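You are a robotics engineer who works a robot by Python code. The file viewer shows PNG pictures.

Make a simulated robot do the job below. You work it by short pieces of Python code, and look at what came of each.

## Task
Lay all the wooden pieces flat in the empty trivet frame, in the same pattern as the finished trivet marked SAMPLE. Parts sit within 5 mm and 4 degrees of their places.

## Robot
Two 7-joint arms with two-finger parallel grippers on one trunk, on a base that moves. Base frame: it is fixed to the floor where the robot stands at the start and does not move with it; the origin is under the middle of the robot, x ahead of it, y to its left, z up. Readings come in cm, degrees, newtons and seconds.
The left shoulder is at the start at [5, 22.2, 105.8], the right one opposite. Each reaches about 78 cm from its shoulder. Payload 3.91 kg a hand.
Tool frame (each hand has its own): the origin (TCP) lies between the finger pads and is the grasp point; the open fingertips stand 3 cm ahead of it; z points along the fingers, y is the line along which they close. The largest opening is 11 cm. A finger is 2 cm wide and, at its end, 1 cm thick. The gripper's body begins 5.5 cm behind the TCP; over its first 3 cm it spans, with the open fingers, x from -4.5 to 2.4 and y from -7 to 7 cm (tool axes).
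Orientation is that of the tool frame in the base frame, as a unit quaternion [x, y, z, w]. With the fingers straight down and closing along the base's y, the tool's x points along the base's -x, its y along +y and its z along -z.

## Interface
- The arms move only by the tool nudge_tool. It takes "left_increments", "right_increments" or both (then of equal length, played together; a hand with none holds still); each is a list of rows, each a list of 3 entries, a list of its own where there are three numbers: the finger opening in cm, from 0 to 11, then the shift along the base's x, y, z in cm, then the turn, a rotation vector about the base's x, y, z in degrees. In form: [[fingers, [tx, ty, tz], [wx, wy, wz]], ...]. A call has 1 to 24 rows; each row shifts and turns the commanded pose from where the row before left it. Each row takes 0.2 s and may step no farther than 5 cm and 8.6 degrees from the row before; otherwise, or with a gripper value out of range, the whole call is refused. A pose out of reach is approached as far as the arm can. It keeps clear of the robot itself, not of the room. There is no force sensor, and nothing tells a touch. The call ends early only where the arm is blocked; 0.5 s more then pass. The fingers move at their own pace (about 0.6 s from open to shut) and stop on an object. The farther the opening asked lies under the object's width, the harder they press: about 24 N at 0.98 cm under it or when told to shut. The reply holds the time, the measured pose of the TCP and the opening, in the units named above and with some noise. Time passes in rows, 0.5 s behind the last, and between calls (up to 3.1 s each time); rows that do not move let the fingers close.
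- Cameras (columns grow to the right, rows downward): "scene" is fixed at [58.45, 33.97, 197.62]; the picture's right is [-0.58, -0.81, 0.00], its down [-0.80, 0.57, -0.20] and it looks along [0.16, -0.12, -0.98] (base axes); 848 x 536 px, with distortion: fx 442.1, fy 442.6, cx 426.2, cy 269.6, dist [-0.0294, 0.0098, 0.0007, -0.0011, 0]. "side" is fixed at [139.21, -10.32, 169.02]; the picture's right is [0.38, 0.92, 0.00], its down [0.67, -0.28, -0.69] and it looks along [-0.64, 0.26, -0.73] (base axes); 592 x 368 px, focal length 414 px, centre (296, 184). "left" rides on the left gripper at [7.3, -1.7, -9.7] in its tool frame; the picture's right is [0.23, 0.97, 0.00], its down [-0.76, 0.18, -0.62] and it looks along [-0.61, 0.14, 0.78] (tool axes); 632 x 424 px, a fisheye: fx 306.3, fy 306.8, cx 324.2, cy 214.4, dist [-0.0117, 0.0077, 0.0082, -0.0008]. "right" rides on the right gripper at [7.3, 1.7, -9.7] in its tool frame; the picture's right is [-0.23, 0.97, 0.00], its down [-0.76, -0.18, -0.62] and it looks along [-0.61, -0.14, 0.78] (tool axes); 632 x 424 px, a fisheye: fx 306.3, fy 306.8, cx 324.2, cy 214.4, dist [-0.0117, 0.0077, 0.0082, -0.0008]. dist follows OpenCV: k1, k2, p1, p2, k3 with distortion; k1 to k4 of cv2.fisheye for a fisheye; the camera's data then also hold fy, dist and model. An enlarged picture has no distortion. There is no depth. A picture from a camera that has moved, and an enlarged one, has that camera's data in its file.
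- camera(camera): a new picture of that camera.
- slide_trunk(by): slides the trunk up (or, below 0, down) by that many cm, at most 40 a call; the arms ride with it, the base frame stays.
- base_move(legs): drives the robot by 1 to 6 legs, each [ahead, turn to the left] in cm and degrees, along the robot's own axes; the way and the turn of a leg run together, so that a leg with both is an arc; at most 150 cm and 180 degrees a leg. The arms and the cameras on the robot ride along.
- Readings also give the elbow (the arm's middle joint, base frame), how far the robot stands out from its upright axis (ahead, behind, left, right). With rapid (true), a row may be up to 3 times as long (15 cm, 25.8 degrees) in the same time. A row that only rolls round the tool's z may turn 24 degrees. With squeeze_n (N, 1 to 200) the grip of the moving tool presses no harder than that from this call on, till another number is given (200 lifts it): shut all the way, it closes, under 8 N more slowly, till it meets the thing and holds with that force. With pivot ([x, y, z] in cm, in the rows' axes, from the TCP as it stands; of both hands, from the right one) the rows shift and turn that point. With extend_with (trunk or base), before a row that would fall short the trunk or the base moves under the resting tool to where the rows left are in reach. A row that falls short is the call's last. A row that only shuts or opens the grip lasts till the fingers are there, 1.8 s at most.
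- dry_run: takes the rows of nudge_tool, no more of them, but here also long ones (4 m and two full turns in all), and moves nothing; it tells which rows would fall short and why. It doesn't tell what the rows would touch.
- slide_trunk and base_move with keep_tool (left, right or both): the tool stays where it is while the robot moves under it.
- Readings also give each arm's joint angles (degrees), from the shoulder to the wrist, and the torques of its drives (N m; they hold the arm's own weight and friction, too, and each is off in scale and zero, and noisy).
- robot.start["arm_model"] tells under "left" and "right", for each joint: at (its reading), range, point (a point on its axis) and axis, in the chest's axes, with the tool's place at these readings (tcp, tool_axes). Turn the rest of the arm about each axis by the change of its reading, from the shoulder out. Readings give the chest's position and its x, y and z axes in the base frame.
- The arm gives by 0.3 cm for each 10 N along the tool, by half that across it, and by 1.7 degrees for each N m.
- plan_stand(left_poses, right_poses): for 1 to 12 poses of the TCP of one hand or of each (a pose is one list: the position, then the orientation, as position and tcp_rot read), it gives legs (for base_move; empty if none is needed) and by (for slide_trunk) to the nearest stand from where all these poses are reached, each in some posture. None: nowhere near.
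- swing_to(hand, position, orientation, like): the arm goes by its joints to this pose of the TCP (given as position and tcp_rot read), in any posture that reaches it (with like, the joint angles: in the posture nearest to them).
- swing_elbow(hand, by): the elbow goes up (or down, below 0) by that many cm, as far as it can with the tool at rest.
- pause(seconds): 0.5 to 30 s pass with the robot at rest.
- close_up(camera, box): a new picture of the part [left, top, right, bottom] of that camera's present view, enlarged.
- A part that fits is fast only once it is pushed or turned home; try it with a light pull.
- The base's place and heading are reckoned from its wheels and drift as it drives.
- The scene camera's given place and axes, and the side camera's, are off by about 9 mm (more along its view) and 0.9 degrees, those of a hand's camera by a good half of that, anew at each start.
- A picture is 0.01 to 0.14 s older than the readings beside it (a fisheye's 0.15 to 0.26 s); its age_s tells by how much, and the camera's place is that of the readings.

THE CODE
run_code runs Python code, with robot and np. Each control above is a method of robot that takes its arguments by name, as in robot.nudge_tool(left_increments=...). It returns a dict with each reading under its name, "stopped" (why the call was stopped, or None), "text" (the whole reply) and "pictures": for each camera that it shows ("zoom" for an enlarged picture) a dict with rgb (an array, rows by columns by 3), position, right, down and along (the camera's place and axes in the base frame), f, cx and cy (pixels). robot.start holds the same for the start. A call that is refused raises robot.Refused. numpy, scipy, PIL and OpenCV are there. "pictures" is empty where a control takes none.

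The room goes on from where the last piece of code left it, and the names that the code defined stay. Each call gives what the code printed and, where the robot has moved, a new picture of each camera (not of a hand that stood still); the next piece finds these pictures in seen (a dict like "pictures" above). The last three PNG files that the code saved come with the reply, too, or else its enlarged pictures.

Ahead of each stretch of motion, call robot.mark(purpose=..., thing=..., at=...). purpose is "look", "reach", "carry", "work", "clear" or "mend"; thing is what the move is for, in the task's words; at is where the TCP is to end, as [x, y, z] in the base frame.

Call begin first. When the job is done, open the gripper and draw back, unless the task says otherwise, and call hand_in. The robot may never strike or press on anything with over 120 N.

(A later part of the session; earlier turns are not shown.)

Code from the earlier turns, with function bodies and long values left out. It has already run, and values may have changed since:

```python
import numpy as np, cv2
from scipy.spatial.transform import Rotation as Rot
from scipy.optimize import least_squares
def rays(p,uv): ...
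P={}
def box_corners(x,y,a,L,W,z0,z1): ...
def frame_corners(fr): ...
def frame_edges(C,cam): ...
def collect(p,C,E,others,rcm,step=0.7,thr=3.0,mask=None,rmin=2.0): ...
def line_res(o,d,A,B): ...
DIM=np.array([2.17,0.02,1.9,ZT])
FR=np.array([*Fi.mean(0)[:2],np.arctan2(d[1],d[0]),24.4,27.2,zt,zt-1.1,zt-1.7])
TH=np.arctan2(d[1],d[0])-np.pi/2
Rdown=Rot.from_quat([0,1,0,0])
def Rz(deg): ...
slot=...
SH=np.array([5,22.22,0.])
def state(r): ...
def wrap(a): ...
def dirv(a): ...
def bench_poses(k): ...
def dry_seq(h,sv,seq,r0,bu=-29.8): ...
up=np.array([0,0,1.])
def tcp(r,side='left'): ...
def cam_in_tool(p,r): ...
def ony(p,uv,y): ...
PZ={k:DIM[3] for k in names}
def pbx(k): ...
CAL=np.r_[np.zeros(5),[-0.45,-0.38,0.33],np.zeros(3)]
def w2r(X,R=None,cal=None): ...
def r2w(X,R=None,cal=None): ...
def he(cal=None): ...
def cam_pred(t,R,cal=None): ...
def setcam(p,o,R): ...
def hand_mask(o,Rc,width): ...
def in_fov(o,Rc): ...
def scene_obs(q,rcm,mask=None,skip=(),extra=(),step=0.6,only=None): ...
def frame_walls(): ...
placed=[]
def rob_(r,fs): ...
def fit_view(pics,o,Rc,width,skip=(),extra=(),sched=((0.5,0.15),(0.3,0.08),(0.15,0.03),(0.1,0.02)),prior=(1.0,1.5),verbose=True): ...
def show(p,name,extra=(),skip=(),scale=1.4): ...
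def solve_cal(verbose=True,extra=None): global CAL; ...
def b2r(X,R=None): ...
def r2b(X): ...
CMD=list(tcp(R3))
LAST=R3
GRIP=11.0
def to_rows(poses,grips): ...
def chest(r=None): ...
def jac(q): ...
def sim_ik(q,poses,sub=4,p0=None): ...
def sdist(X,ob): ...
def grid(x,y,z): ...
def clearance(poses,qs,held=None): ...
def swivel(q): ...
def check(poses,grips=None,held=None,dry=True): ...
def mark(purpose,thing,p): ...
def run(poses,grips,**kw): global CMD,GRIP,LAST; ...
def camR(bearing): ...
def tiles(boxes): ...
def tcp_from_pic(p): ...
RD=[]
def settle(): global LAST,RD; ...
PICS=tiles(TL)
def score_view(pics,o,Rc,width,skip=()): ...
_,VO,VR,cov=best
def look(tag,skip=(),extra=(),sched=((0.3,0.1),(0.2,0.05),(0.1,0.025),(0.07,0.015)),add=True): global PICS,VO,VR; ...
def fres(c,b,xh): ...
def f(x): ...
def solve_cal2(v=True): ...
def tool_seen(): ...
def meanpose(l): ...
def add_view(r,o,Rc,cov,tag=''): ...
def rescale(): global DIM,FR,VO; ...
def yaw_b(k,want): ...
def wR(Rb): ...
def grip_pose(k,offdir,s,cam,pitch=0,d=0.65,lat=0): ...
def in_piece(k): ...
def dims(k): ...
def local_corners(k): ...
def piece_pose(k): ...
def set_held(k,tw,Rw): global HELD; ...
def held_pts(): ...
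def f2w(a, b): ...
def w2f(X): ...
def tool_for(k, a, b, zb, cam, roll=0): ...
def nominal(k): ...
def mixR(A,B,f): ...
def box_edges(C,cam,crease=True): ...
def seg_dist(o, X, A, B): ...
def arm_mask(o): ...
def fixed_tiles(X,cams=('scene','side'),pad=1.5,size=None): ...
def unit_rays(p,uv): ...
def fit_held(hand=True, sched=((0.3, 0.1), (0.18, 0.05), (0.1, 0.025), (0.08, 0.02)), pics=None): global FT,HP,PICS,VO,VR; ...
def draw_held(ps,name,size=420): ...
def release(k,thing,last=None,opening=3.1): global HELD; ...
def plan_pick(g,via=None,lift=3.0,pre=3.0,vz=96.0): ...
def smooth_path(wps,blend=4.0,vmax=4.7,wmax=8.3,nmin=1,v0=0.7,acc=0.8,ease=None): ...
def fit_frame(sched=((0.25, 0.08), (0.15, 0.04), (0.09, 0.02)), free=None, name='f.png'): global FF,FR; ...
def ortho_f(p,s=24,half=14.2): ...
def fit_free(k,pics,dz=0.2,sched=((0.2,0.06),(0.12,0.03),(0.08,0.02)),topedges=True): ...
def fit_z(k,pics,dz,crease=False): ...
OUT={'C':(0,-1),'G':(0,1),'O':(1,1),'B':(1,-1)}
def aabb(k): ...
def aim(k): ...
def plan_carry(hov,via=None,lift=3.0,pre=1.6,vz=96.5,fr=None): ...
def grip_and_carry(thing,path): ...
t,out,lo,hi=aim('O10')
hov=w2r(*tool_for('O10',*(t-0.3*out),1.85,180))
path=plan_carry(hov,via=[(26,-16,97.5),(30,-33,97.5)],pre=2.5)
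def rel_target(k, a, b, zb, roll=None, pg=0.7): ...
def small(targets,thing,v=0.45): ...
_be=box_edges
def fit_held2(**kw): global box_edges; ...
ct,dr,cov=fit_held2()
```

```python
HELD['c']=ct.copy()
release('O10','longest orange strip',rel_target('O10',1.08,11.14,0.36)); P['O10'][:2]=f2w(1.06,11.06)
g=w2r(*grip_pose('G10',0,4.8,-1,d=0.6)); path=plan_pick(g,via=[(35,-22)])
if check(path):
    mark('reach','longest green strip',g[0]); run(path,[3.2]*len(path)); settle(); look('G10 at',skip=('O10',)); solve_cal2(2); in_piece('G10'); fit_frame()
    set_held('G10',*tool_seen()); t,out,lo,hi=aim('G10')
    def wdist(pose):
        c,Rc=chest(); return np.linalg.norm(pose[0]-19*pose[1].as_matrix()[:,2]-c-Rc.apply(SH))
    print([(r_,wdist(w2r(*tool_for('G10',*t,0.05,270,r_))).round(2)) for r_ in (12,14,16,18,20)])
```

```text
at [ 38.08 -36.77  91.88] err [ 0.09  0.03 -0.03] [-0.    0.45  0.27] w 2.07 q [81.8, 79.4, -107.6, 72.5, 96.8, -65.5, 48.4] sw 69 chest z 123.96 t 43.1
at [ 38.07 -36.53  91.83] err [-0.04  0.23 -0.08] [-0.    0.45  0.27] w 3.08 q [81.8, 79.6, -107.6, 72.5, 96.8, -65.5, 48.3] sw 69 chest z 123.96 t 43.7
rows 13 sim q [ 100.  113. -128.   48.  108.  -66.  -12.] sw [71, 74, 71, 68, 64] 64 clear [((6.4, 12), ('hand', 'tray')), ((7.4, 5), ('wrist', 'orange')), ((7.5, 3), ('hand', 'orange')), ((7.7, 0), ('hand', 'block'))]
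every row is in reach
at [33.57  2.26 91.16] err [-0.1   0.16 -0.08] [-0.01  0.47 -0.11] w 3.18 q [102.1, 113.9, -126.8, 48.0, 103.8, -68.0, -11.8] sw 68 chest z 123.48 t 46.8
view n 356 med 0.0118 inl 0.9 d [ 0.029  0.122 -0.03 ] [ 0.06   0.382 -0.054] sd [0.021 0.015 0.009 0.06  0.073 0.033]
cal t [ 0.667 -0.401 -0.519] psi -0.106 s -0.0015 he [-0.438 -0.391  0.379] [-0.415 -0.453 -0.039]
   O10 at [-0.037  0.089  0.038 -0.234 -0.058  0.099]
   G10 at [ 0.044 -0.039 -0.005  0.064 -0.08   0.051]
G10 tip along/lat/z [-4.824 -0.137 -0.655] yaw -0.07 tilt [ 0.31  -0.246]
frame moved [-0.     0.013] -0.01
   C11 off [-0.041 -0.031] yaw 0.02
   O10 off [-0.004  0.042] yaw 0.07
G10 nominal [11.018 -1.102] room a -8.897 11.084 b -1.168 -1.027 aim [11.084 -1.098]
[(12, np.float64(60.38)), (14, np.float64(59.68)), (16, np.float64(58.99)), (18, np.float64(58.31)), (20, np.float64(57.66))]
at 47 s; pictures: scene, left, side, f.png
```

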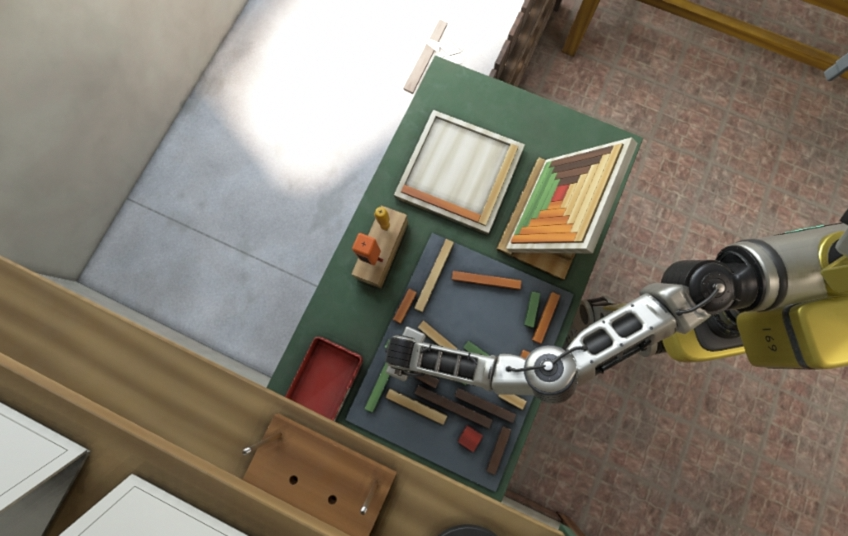

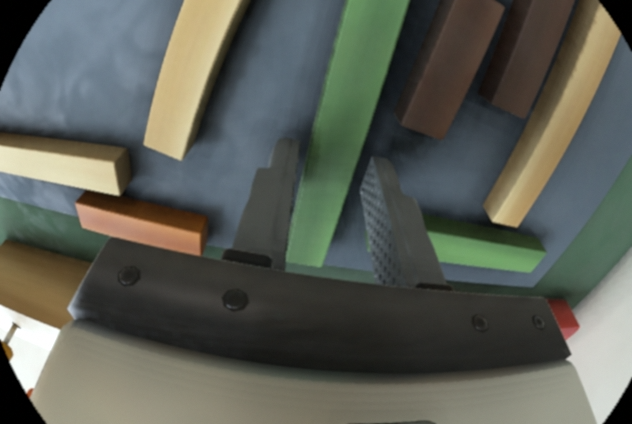

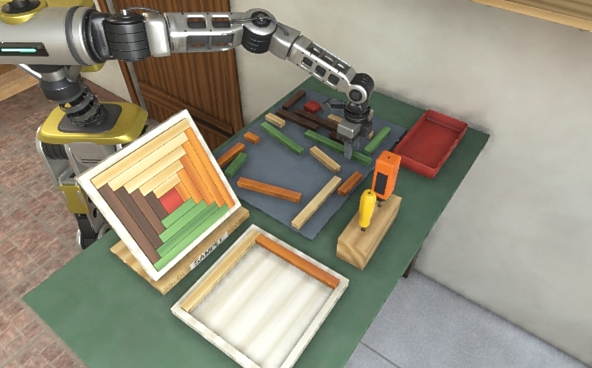

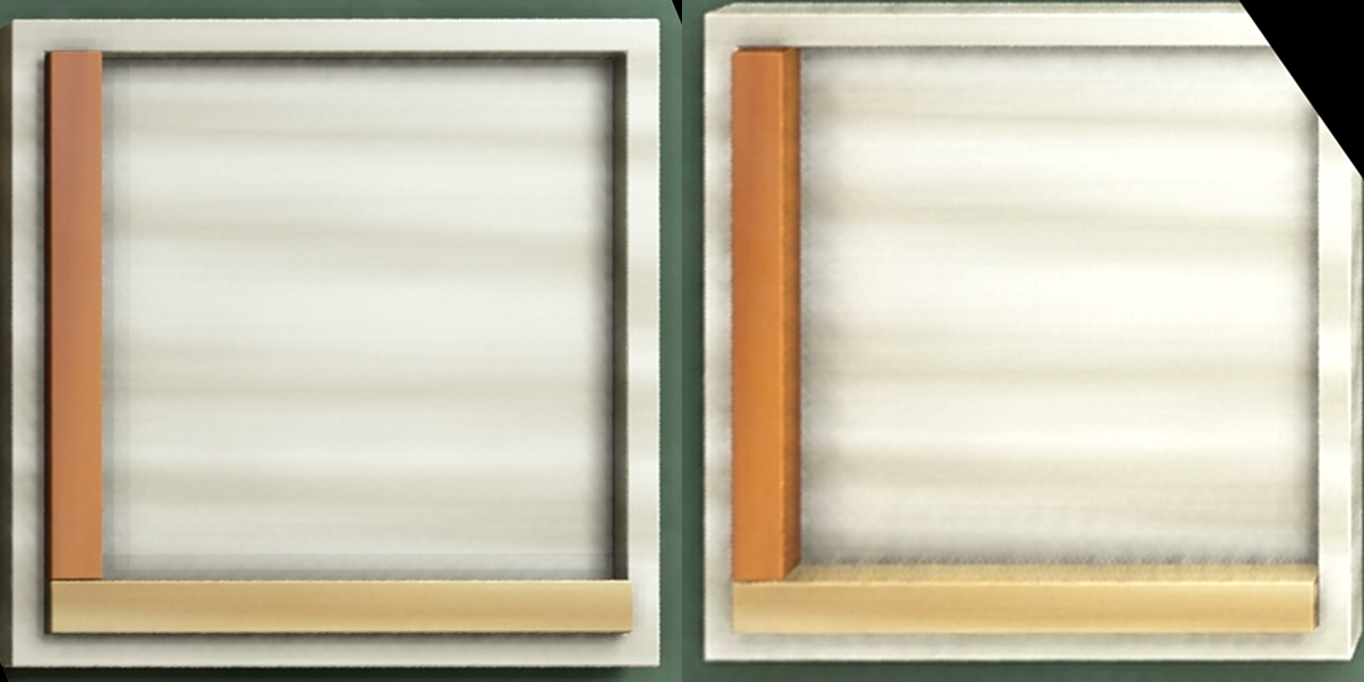

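```python
hov=w2r(*tool_for('G10',t[0]-0.3,t[1],1.85,270,20))
path=plan_carry(hov,via=[(37,-16,97),(39,-32,97.5)],pre=2.2,fr=[0.15,0.55])
qs=sim_ik(LAST['left_joint angles'],path); print(np.array(qs)[::3].round(0))
if check(path,held=held_pts()) and min(c[0][0] for c in clearance(path,qs,held_pts()))>2:
    grip_and_carry('longest green strip',path); ct,dr,cov=fit_held2(); draw_held(FT[:2],'a.png',520); draw_held(FT[2:],'b.png',520); draw_held([setcam(PICS[i],VO,VR) for i in (1,2,4)],'c.png',520)
```

```text
[[  99.  115. -122.   50.  103.  -69.  -11.]
 [  91.  115. -110.   69.   98.  -71.   14.]
 [  90.  107. -105.   82.   93.  -69.   53.]
 [  90.   96. -105.   85.   87.  -64.   92.]
 [  88.   79. -106.   69.   86.  -60.  120.]
 [  84.   61. -106.   44.   90.  -58.  131.]]
rows 18 sim q [  79.   56. -105.   36.   93.  -55.  130.] sw [69, 74, 77, 78, 74, 71] 68 clear [((1.5, 11), ('piece', 'block')), ((3.1, 7), ('piece', 'sample')), ((3.7, 7), ('piece', 'stand')), ((3.9, 6), ('piece', 'orange'))]
every row is in reach
at 47 s; pictures: scene, side
```

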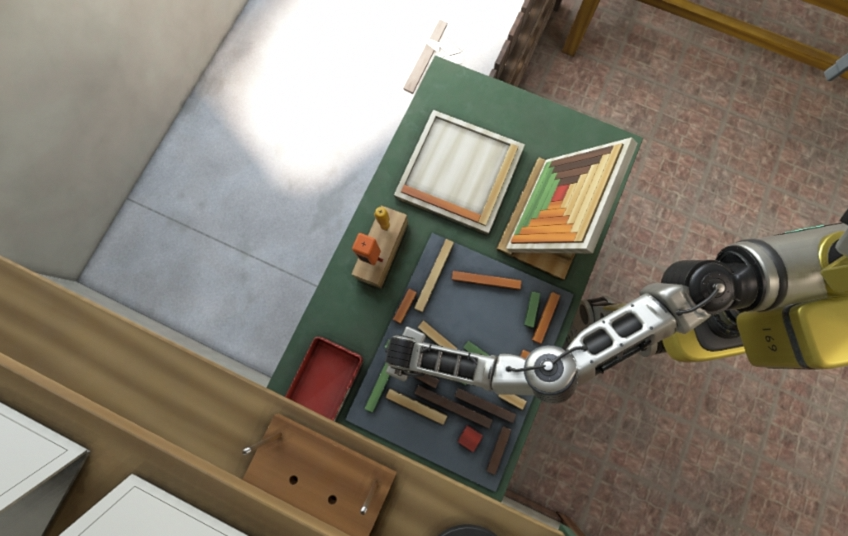

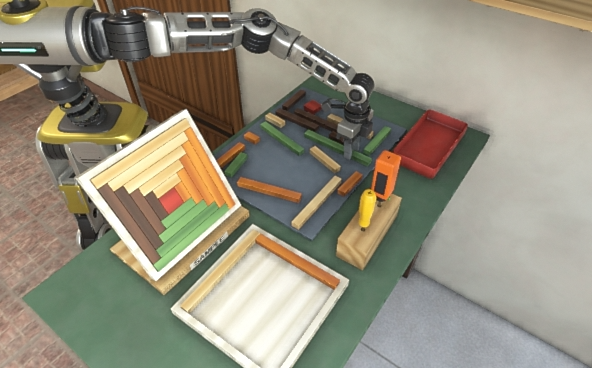

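```python
def split(R):
    x=R.as_matrix()[:,0]; psi=np.degrees(np.arctan2(-x[1],-x[0])); return psi,Rz(psi).inv()*R*Rdown.inv()
def mixR2(A,B,f,ft=None,dpsi=None):
    pa,Ta=split(A); pb_,Tb=split(B); d=wrap(pb_-pa)
    if dpsi is not None: d=d+360*np.round((dpsi-d)/360)
    return Rz(pa+d*f)*mixR(Ta,Tb,f if ft is None else ft)*Rdown
def plan(goal,via,lift=3.0,pre=2.0,fr=None,ft=None,dpsi=None,vz=96.5,blend=10,**kw):
    p0,R0=CMD
    pts=[p0+(lift*up if np.ndim(lift)==0 else Rz(np.degrees(TH)).apply(lift))]+[b2r([v[0],v[1],v[2] if len(v)>2 else vz]) for v in via]+[goal[0]+(pre*up if np.ndim(pre)==0 else Rz(np.degrees(TH)).apply(pre))]
    d=np.r_[0,np.cumsum(np.linalg.norm(np.diff(pts,axis=0),axis=1))]; d/=d[-1]
    f=d if fr is None else np.r_[0,fr,1]; f2=f if ft is None else np.r_[0,ft,1]
    wps=[tuple(CMD)]+[(p,mixR2(R0,goal[1],a,b,dpsi)) for p,a,b in zip(pts,f,f2)]+[goal]
    return smooth_path(wps,blend=[1.5]+[blend]*len(via)+[1.3],**kw)
def ok_path(path,held=False,need=2.0,verbose=False):
    qs=sim_ik(LAST['left_joint angles'],path); H=held_pts() if held else None; cl=clearance(path,qs,H); Q=np.array(qs)
    lo=[min(r2b(R.apply(H if held else np.array([[1,2.7,3],[-1,2.7,3],[1,-2.7,3],[-1,-2.7,3]]))+p)[:,2]) for p,R in path]
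    print('rows',len(path),'q end',Q[-1].round(0),'J2max',Q[:,1].max().round(0),'J4',Q[:,3].min().round(0),Q[:,3].max().round(0),'J7',Q[:,6].min().round(0),Q[:,6].max().round(0),'sw',[int(swivel(q)) for q in qs[::4]],int(swivel(qs[-1])))
    print(' clear',cl,'low z',np.round(lo,1).tolist())
    if verbose: print(Q.round(0))
    ps=path
    while len(ps)>24: ps=ps[(len(ps)+1)%2::2]
    t=robot.dry_run(left_increments=to_rows(ps,[GRIP]*len(ps)))['text']; print(' ',t)
    return t.startswith('every') and cl[0][0][0]>=need
path=plan(hov,[(37,-16,97),(39,-36,97.5)],pre=2.2,fr=[0.25,0.8],ft=[0,0.25])
if ok_path(path,True):
    grip_and_carry('longest green strip',path); ct,dr,cov=fit_held2(); draw_held(FT[:2],'a.png',520); draw_held(FT[2:],'b.png',520); draw_held([setcam(PICS[i],VO,VR) for i in (1,2,4)],'c.png',520)
```

```text
rows 18 q end [  79.   56. -104.   36.   92.  -56.  130.] J2max 116.0 J4 36.0 81.0 J7 -11.0 132.0 sw [69, 74, 78, 76, 70] 69
 clear [((3.0, 12), ('piece', 'block')), ((3.8, 7), ('piece', 'sample')), ((3.9, 17), ('upper', 'sample')), ((4.1, 8), ('hand', 'yellow'))] low z [88.6, 90.4, 91.0, 91.6, 92.2, 92.7, 92.9, 93.1, 93.2, 93.3, 93.3, 93.2, 92.9, 92.5, 92.1, 91.9, 90.7, 89.7]
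  every row is in reach
at [33.57  2.26 91.17] err [-0.12  0.17 -0.07] [-0.01  0.47  0.03] w 2.07 q [102.0, 113.9, -126.7, 48.1, 103.7, -68.1, -11.8] sw 68 chest z 123.48 t 48.2
at [ 51.15 -43.5   93.63] err [-0.2   0.15 -0.01] [ 0.   -0.14 -0.35] w 2.07 q [78.4, 57.2, -103.8, 37.4, 92.1, -54.5, 130.7] sw 69 chest z 123.85 t 52.3
fixed (178, 0.004) hand (44, 0.004) static (39, 0.008) {'scs': 38, 'sis': 123, 'sie': 7, 'sce': 10, 'has': 44}
 cam d [ 0.005 -0.005 -0.026] [ 0.017 -0.154  0.063]  in hand [ 4.844 -0.019  3.194] d [ 0.021 -0.019  0.098] rot [ 0.272 -0.049 -0.303]  sd [0.013 0.014 0.037]
 centre [10.426 -0.933  2.797] nominal [11.018 -1.102] yaw 0.01 bottom z [2.544 2.445 1.692 1.791] a range 9.16 11.69 b range -11.93 10.07
at 53 s; pictures: scene, left, side, a.png, b.png, c.png
```

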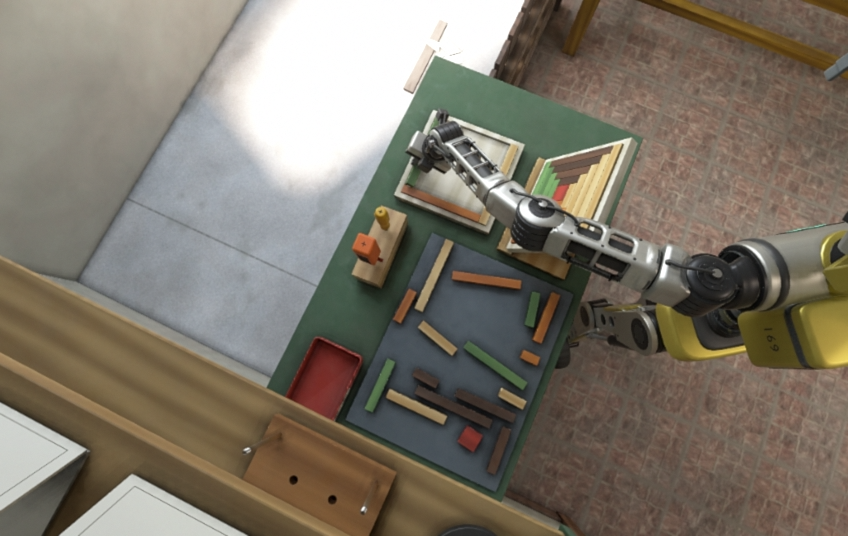

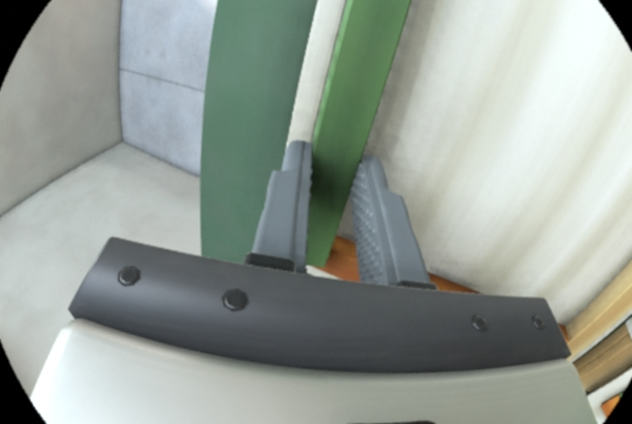

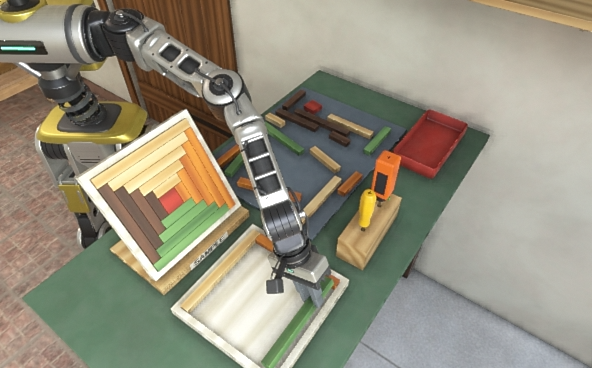

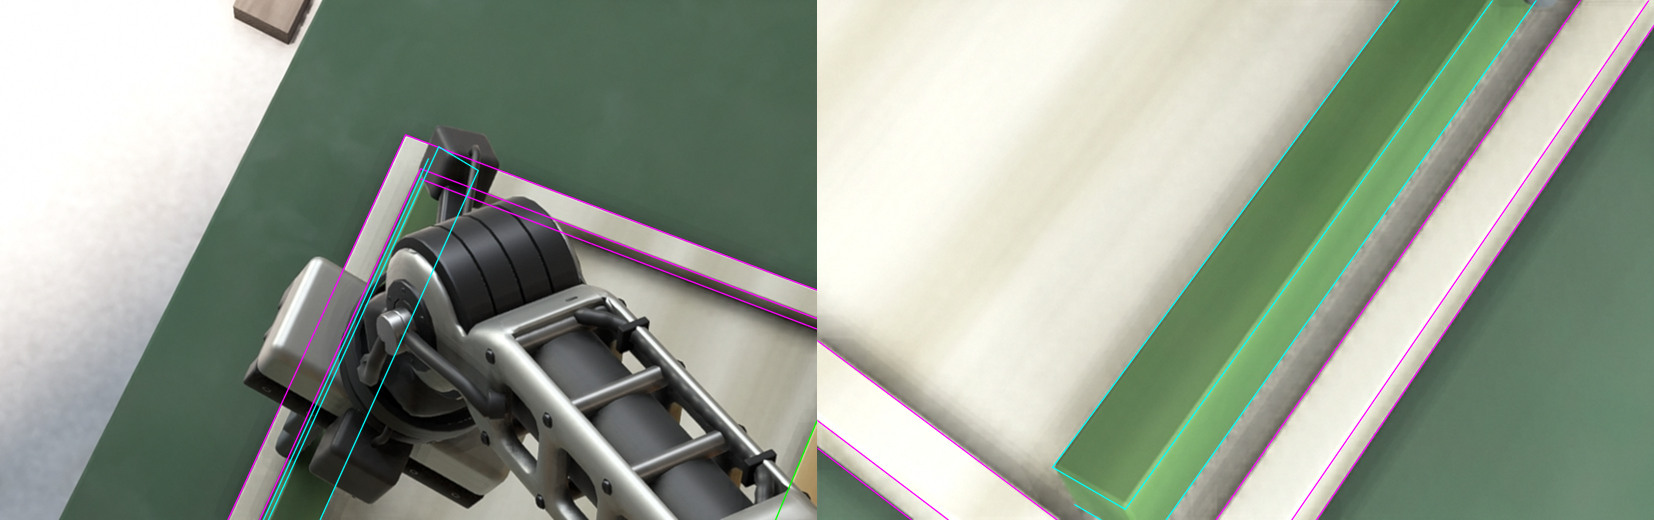

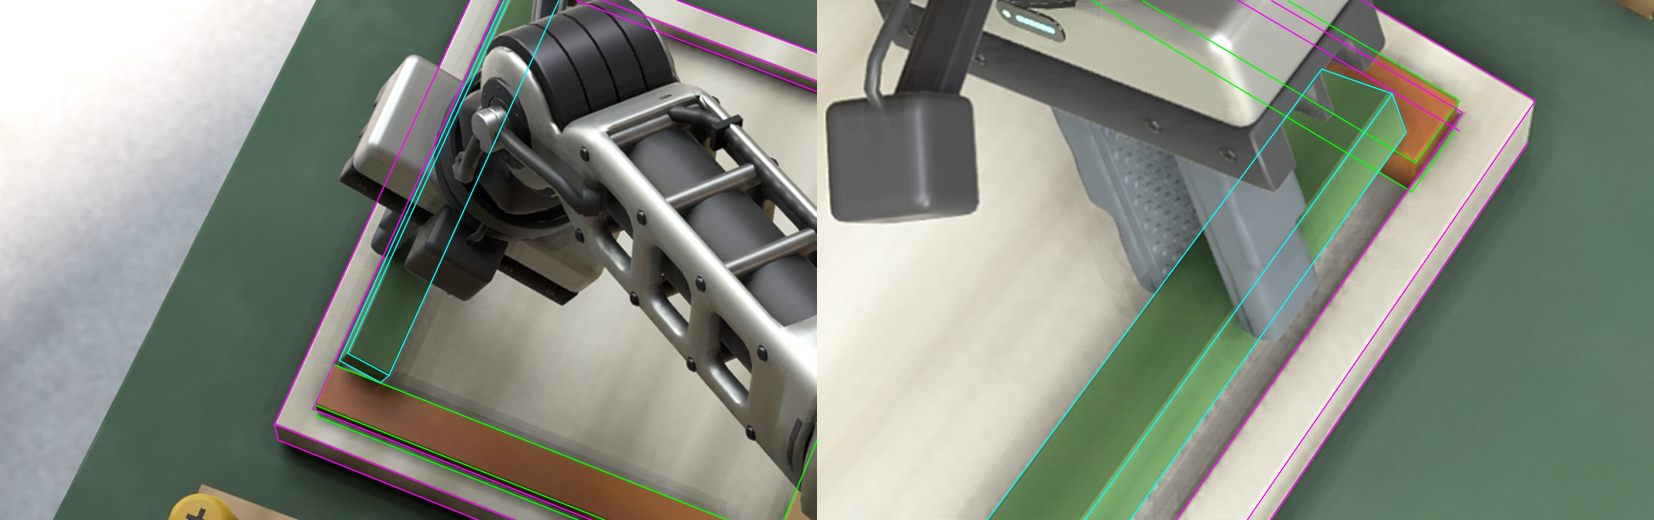

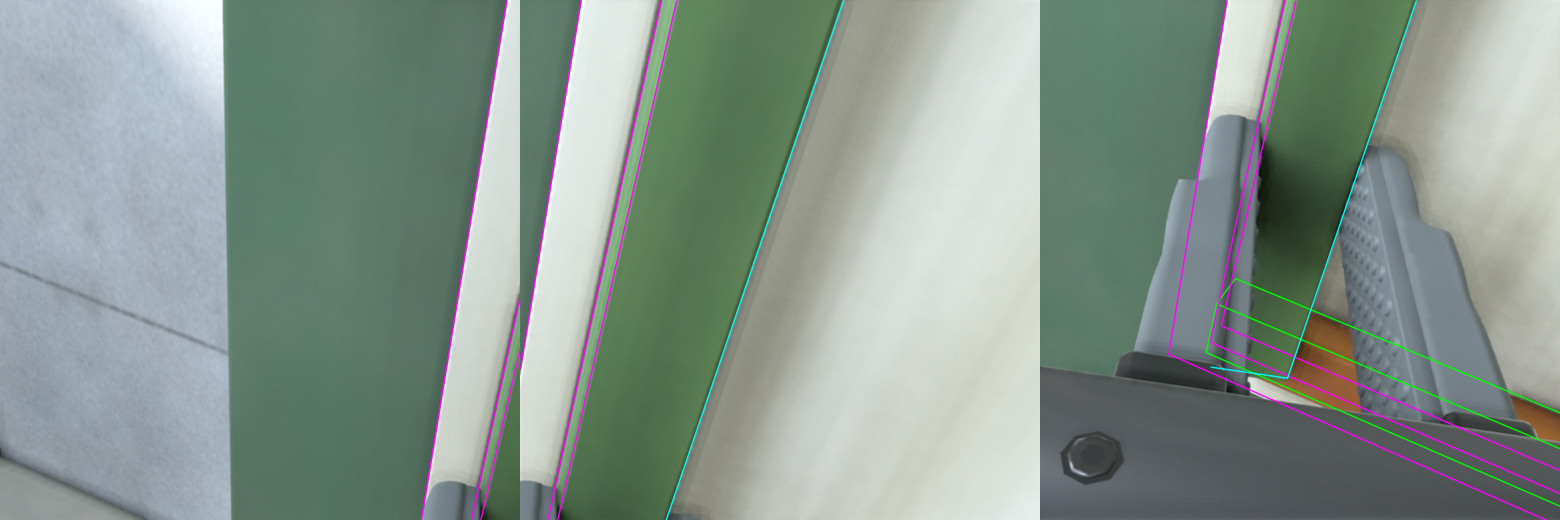

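```python
HELD['c']=ct.copy()
small([rel_target('G10',10.86,-1.15,1.62)],'longest green strip'); ct,dr,cov=fit_held2(); print(wdist(CMD))
draw_held(FT[2:],'b.png',520)
```

```text
at [ 51.38 -43.66  93.54] err [-0.14  0.26  0.01] [-0.05 -0.06 -0.21] w 2.07 q [77.8, 55.6, -103.4, 34.5, 92.8, -55.0, 129.3] sw 69 chest z 123.85 t 53.4
fixed (177, 0.007) hand (44, 0.007) static (37, 0.002) {'scs': 38, 'sis': 123, 'sce': 10, 'sie': 6, 'has': 44}
 cam d [ 0.002 -0.018 -0.04 ] [-0.054 -0.014 -0.052]  in hand [ 4.883 -0.027  3.178] d [ 0.039 -0.007 -0.017] rot [ 0.454 -0.194 -0.178]  sd [0.013 0.015 0.043]
 centre [10.616 -1.135  2.671] nominal [11.018 -1.102] yaw -0.01 bottom z [2.316 2.419 1.667 1.563] a range 9.35 11.88 b range -12.14 9.86
57.03779834658432
at 54 s; pictures: scene, side, b.png
```

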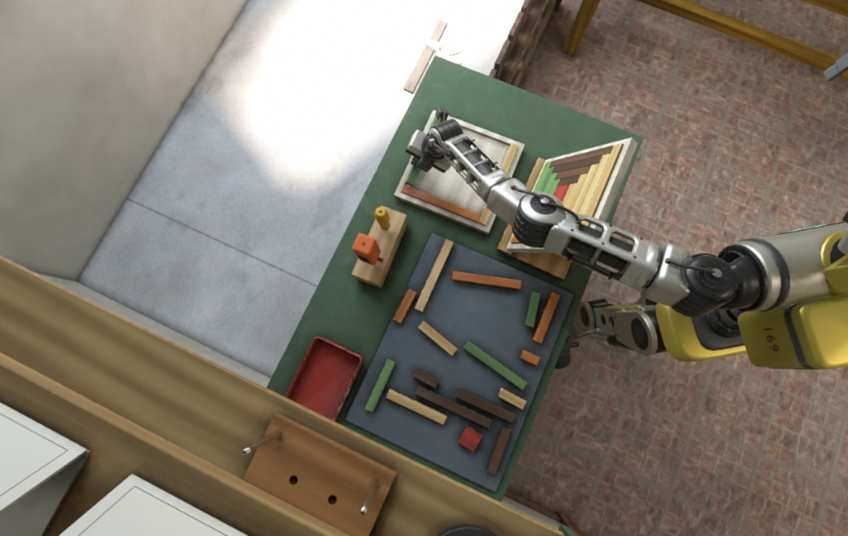

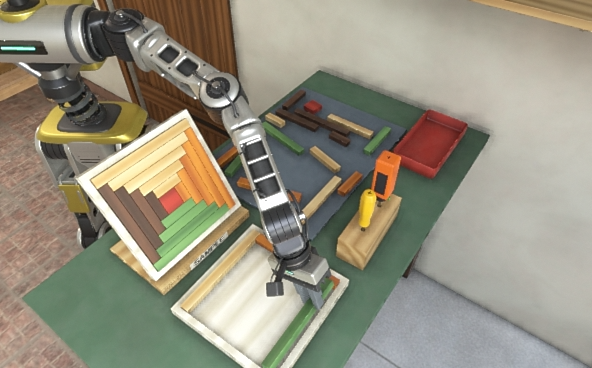

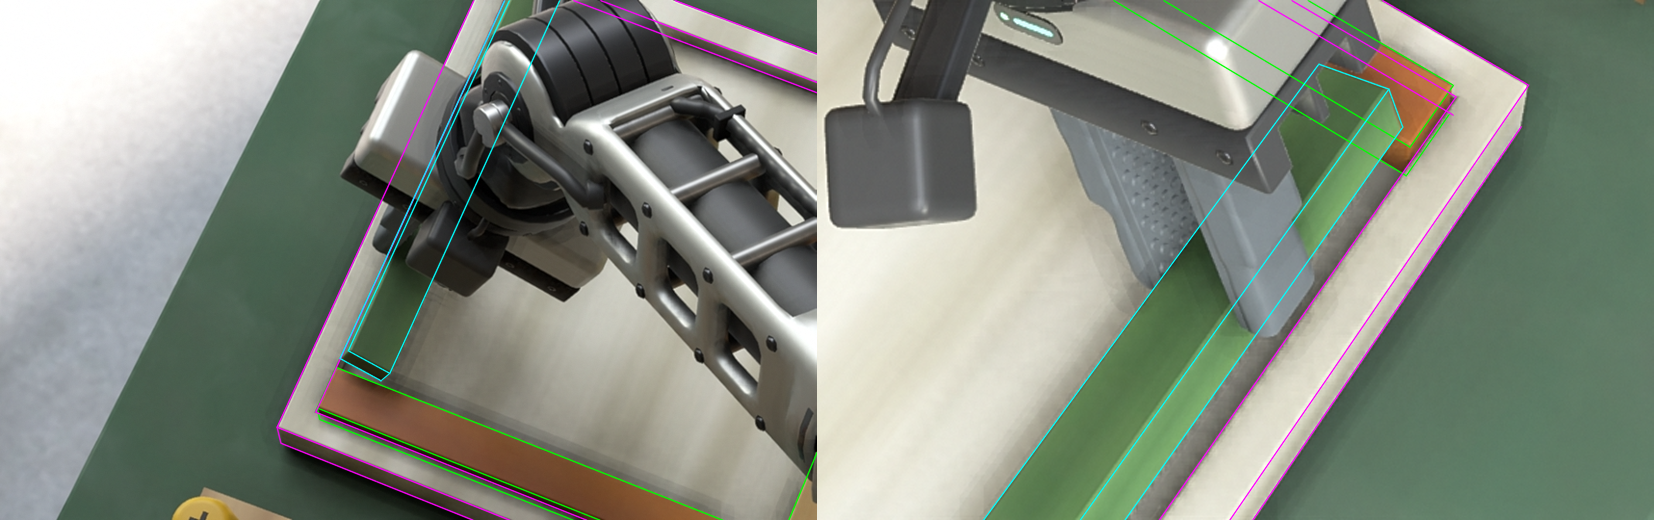

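```python
HELD['c']=ct.copy()
small([rel_target('G10',10.86,-1.12,1.2,pg=0.3),rel_target('G10',10.86,-1.03,1.05,pg=0.3),rel_target('G10',10.88,-1.05,0.1,pg=0.3)],'longest green strip',0.5); ct,dr,cov=fit_held2(); print(wdist(CMD))
draw_held(FT[:2],'a.png',520);draw_held(FT[2:],'b.png',520)
```

```text
at [ 51.29 -43.72  92.09] err [-0.08  0.12  0.09] [ 0.12  0.18 -0.19] w 2.07 q [75.3, 54.0, -102.5, 31.8, 93.8, -53.7, 128.2] sw 68 chest z 123.85 t 55.0
fixed (170, 0.009) hand (45, 0.01) static (54, 0.024) {'scs': 40, 'sis': 124, 'sie': 6, 'has': 45}
 cam d [-0.03  -0.014 -0.017] [-0.043  0.033 -0.038]  in hand [ 4.868 -0.043  3.286] d [-0.015 -0.016  0.108] rot [-0.082 -0.129 -0.244]  sd [0.018 0.026 0.041]
 centre [10.561 -1.14   1.162] nominal [11.018 -1.102] yaw 0.07 bottom z [0.798 0.89  0.161 0.069] a range 9.29 11.83 b range -12.14 9.86
57.31970047957762
at 56 s; pictures: scene, left, side, a.png, b.png
```

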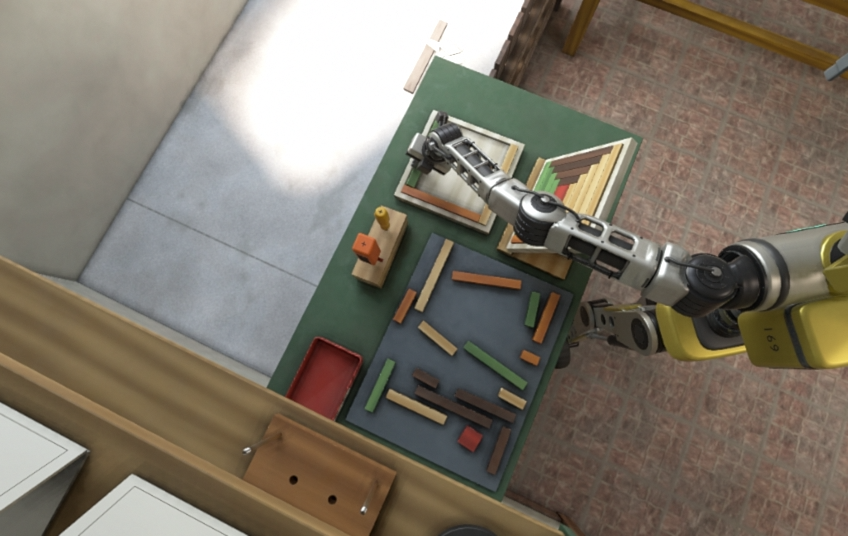

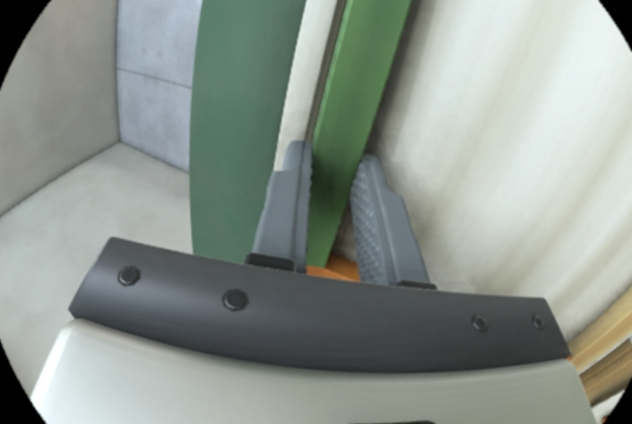

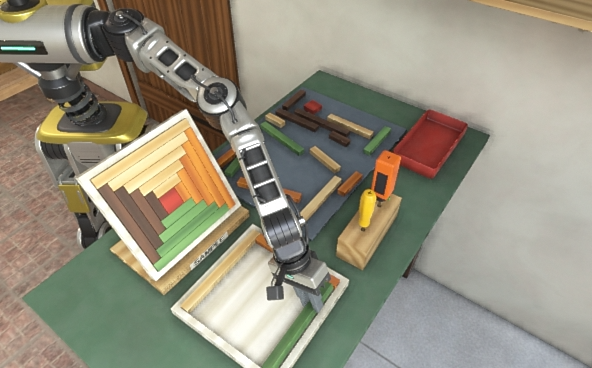

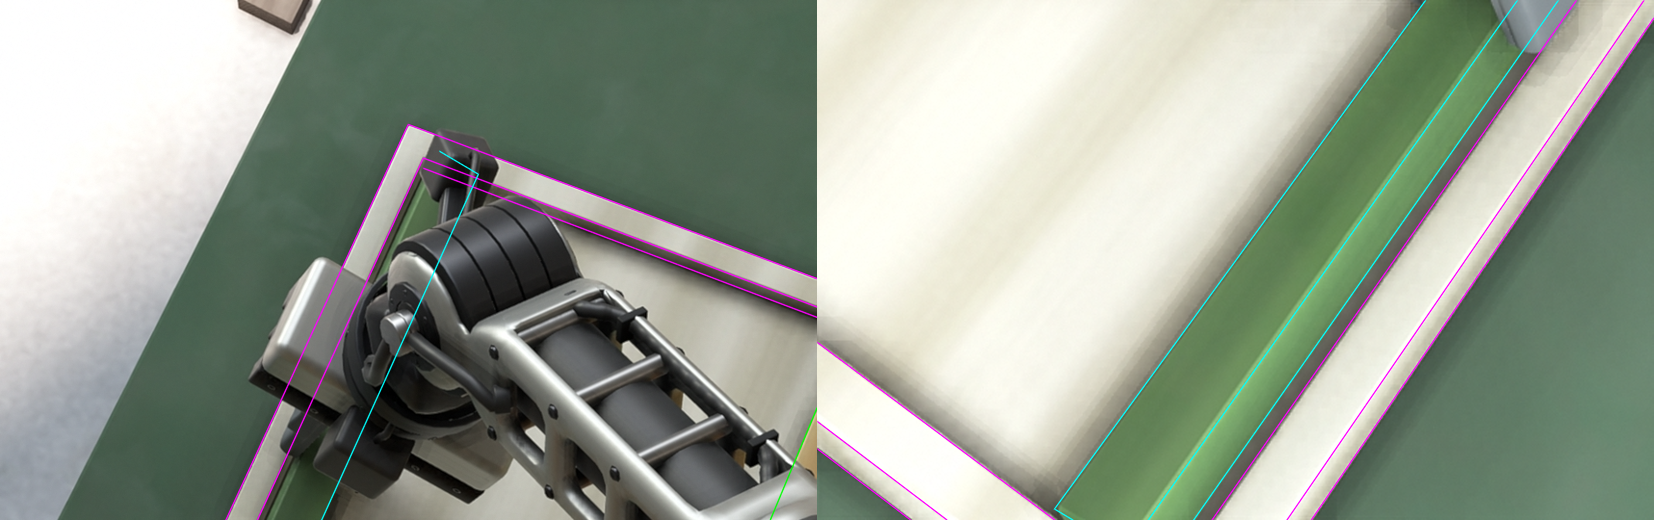

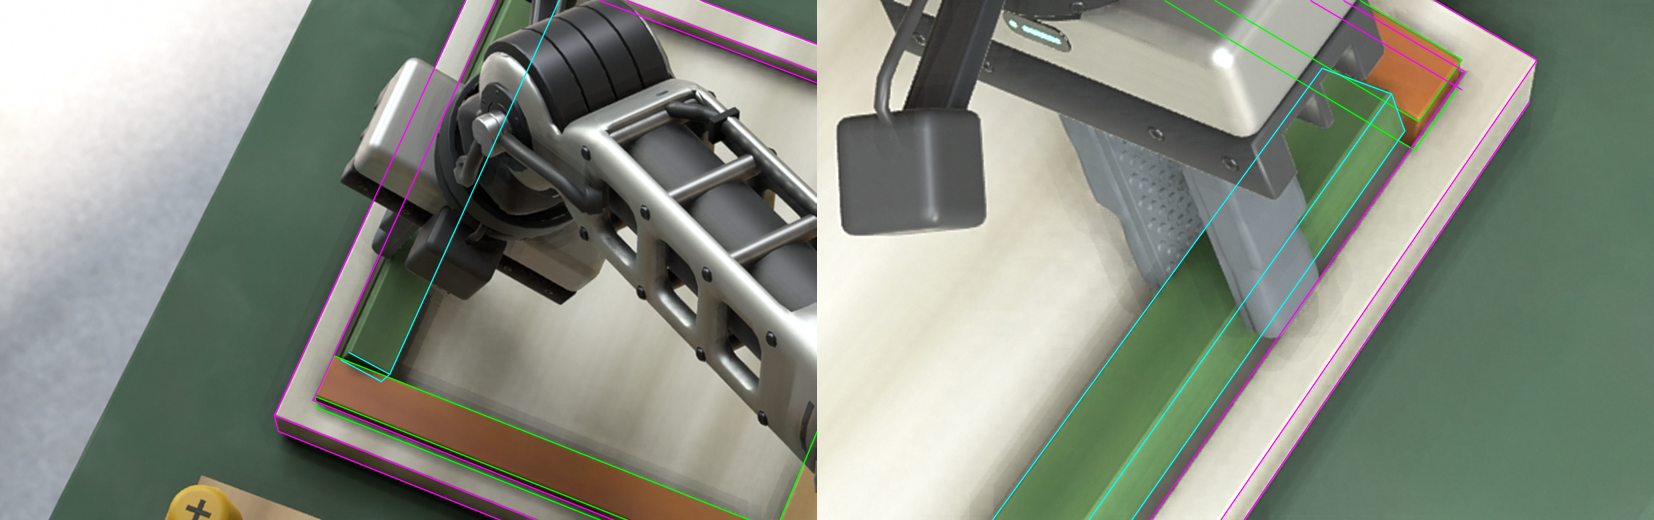

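```python
tw0,Rw0=tool_seen()
release('G10','longest green strip',opening=3.3); settle()
P['G10'][:2]=f2w(10.87,-1.1)
fit_frame(free=['G10'])
def tips():
    t_,R=r2w(*meanpose([tcp(x) for x in RD])); w=LAST['left_width']
    return w2f(R.apply([[0,s*(w/2+e),3] for s in (1,-1) for e in (0,0.9)])+t_)
print(tips()); print(w2f(Rw0.apply([[0,s*(3.3/2+e),3] for s in (1,-1) for e in (0,0.9)])+tw0))
```

```text
at [ 51.29 -43.73  92.08] err [-0.08  0.11  0.08] [-0.05  0.15 -0.16] w 3.27 q [75.3, 54.0, -102.5, 31.8, 93.8, -53.6, 128.2] sw 68 chest z 123.85 t 56.1
frame moved [0.016 0.001] -0.0
   G10 off [-0.224 -0.007] yaw -0.17
[[ 8.931  3.733  0.85 ]
 [ 8.084  3.736  0.545]
 [12.006  3.722  1.961]
 [12.853  3.719  2.266]]
[[ 8.884  3.746  0.835]
 [ 8.037  3.75   0.53 ]
 [11.988  3.731  1.954]
 [12.835  3.727  2.26 ]]
at 57 s; pictures: scene, left, side, f.png
```

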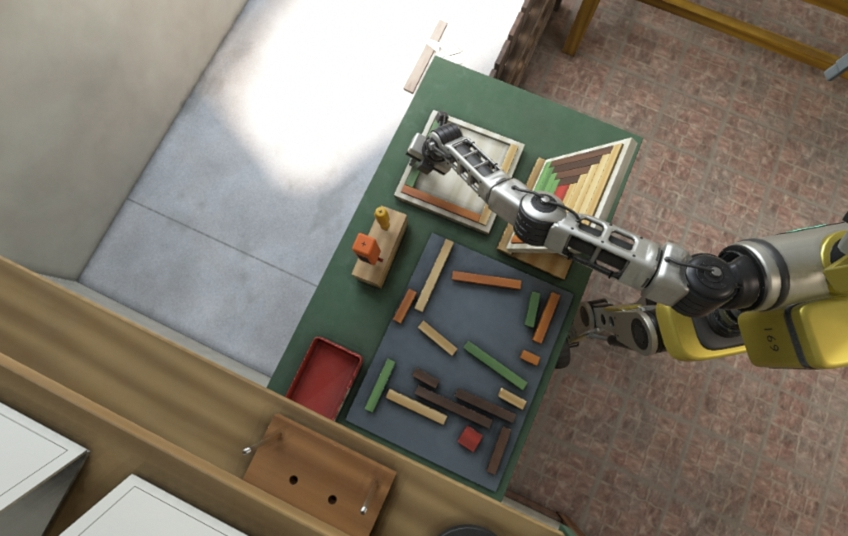

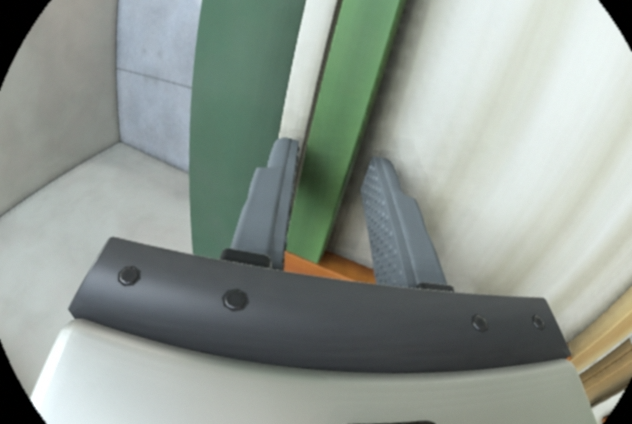

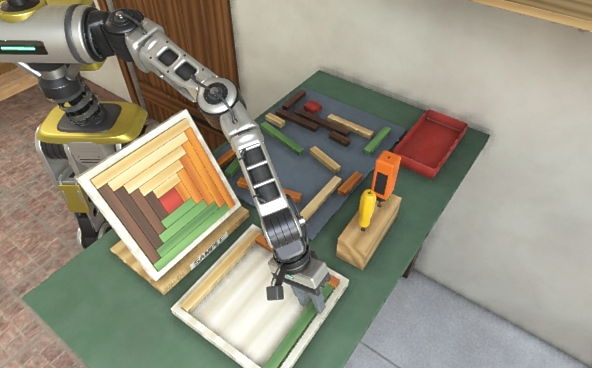

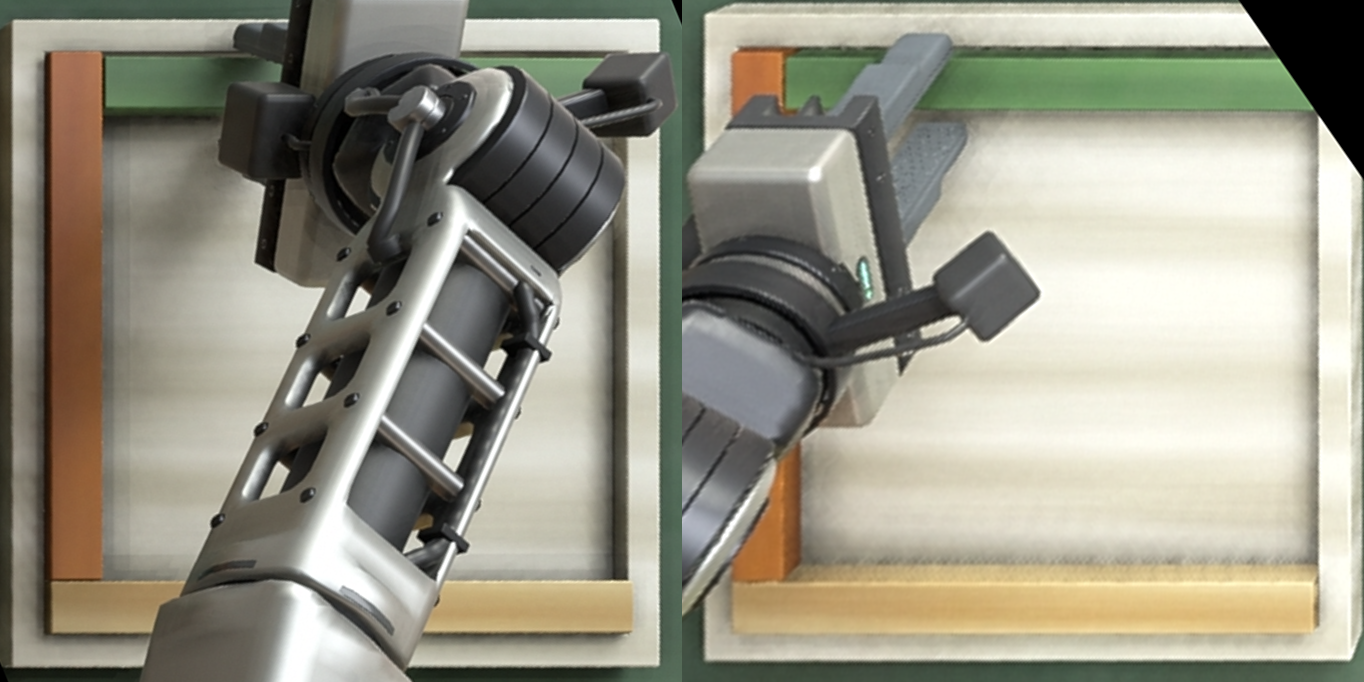

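```python
def fvec(a,b,z=0): return Rot.from_rotvec([0,0,FR[2]+CAL[3]]).apply([a,b,z])
def push_target(da,db,dz=0,extra=0,axis=None):
    p,R=CMD; tip=p+3*R.as_matrix()[:,2]; dR=Rot.from_rotvec((axis if axis is not None else up)*np.radians(extra))
    return tip+fvec(da,db,dz)+dR.apply(p-tip),dR*R
ax=np.cross(up,fvec(-1,0))
t1=push_target(0.7,0,0.05,3,ax); t2=push_target(1.2,0,0.05,3,ax); print(wdist(t2))
mark('work','longest green strip',t2[0])
path=[(CMD[0]+(t1[0]-CMD[0])*0.5,mixR(CMD[1],t1[1],0.5)),t1,((t1[0]+t2[0])/2,t2[1]),t2]
run(path,[3.3]*4); settle(); P['G10'][:2]=f2w(11.05,-1.1); fit_frame(free=['G10']); print(tips())
```

```text
57.54343883272979
at [ 52.13 -43.78  91.93] err [-0.23 -0.07 -0.07] [-0.15  0.56 -0.25] w 3.36 q [74.6, 52.9, -102.3, 29.8, 92.9, -51.2, 128.2] sw 68 chest z 124.05 t 57.7
frame moved [-0.004  0.   ] 0.01
   G10 off [0.034 0.003] yaw -0.12
[[ 9.89   3.655  0.668]
 [ 9.058  3.659  0.324]
 [12.995  3.639  1.95 ]
 [13.827  3.635  2.294]]
at 58 s; pictures: scene, left, side, f.png
```

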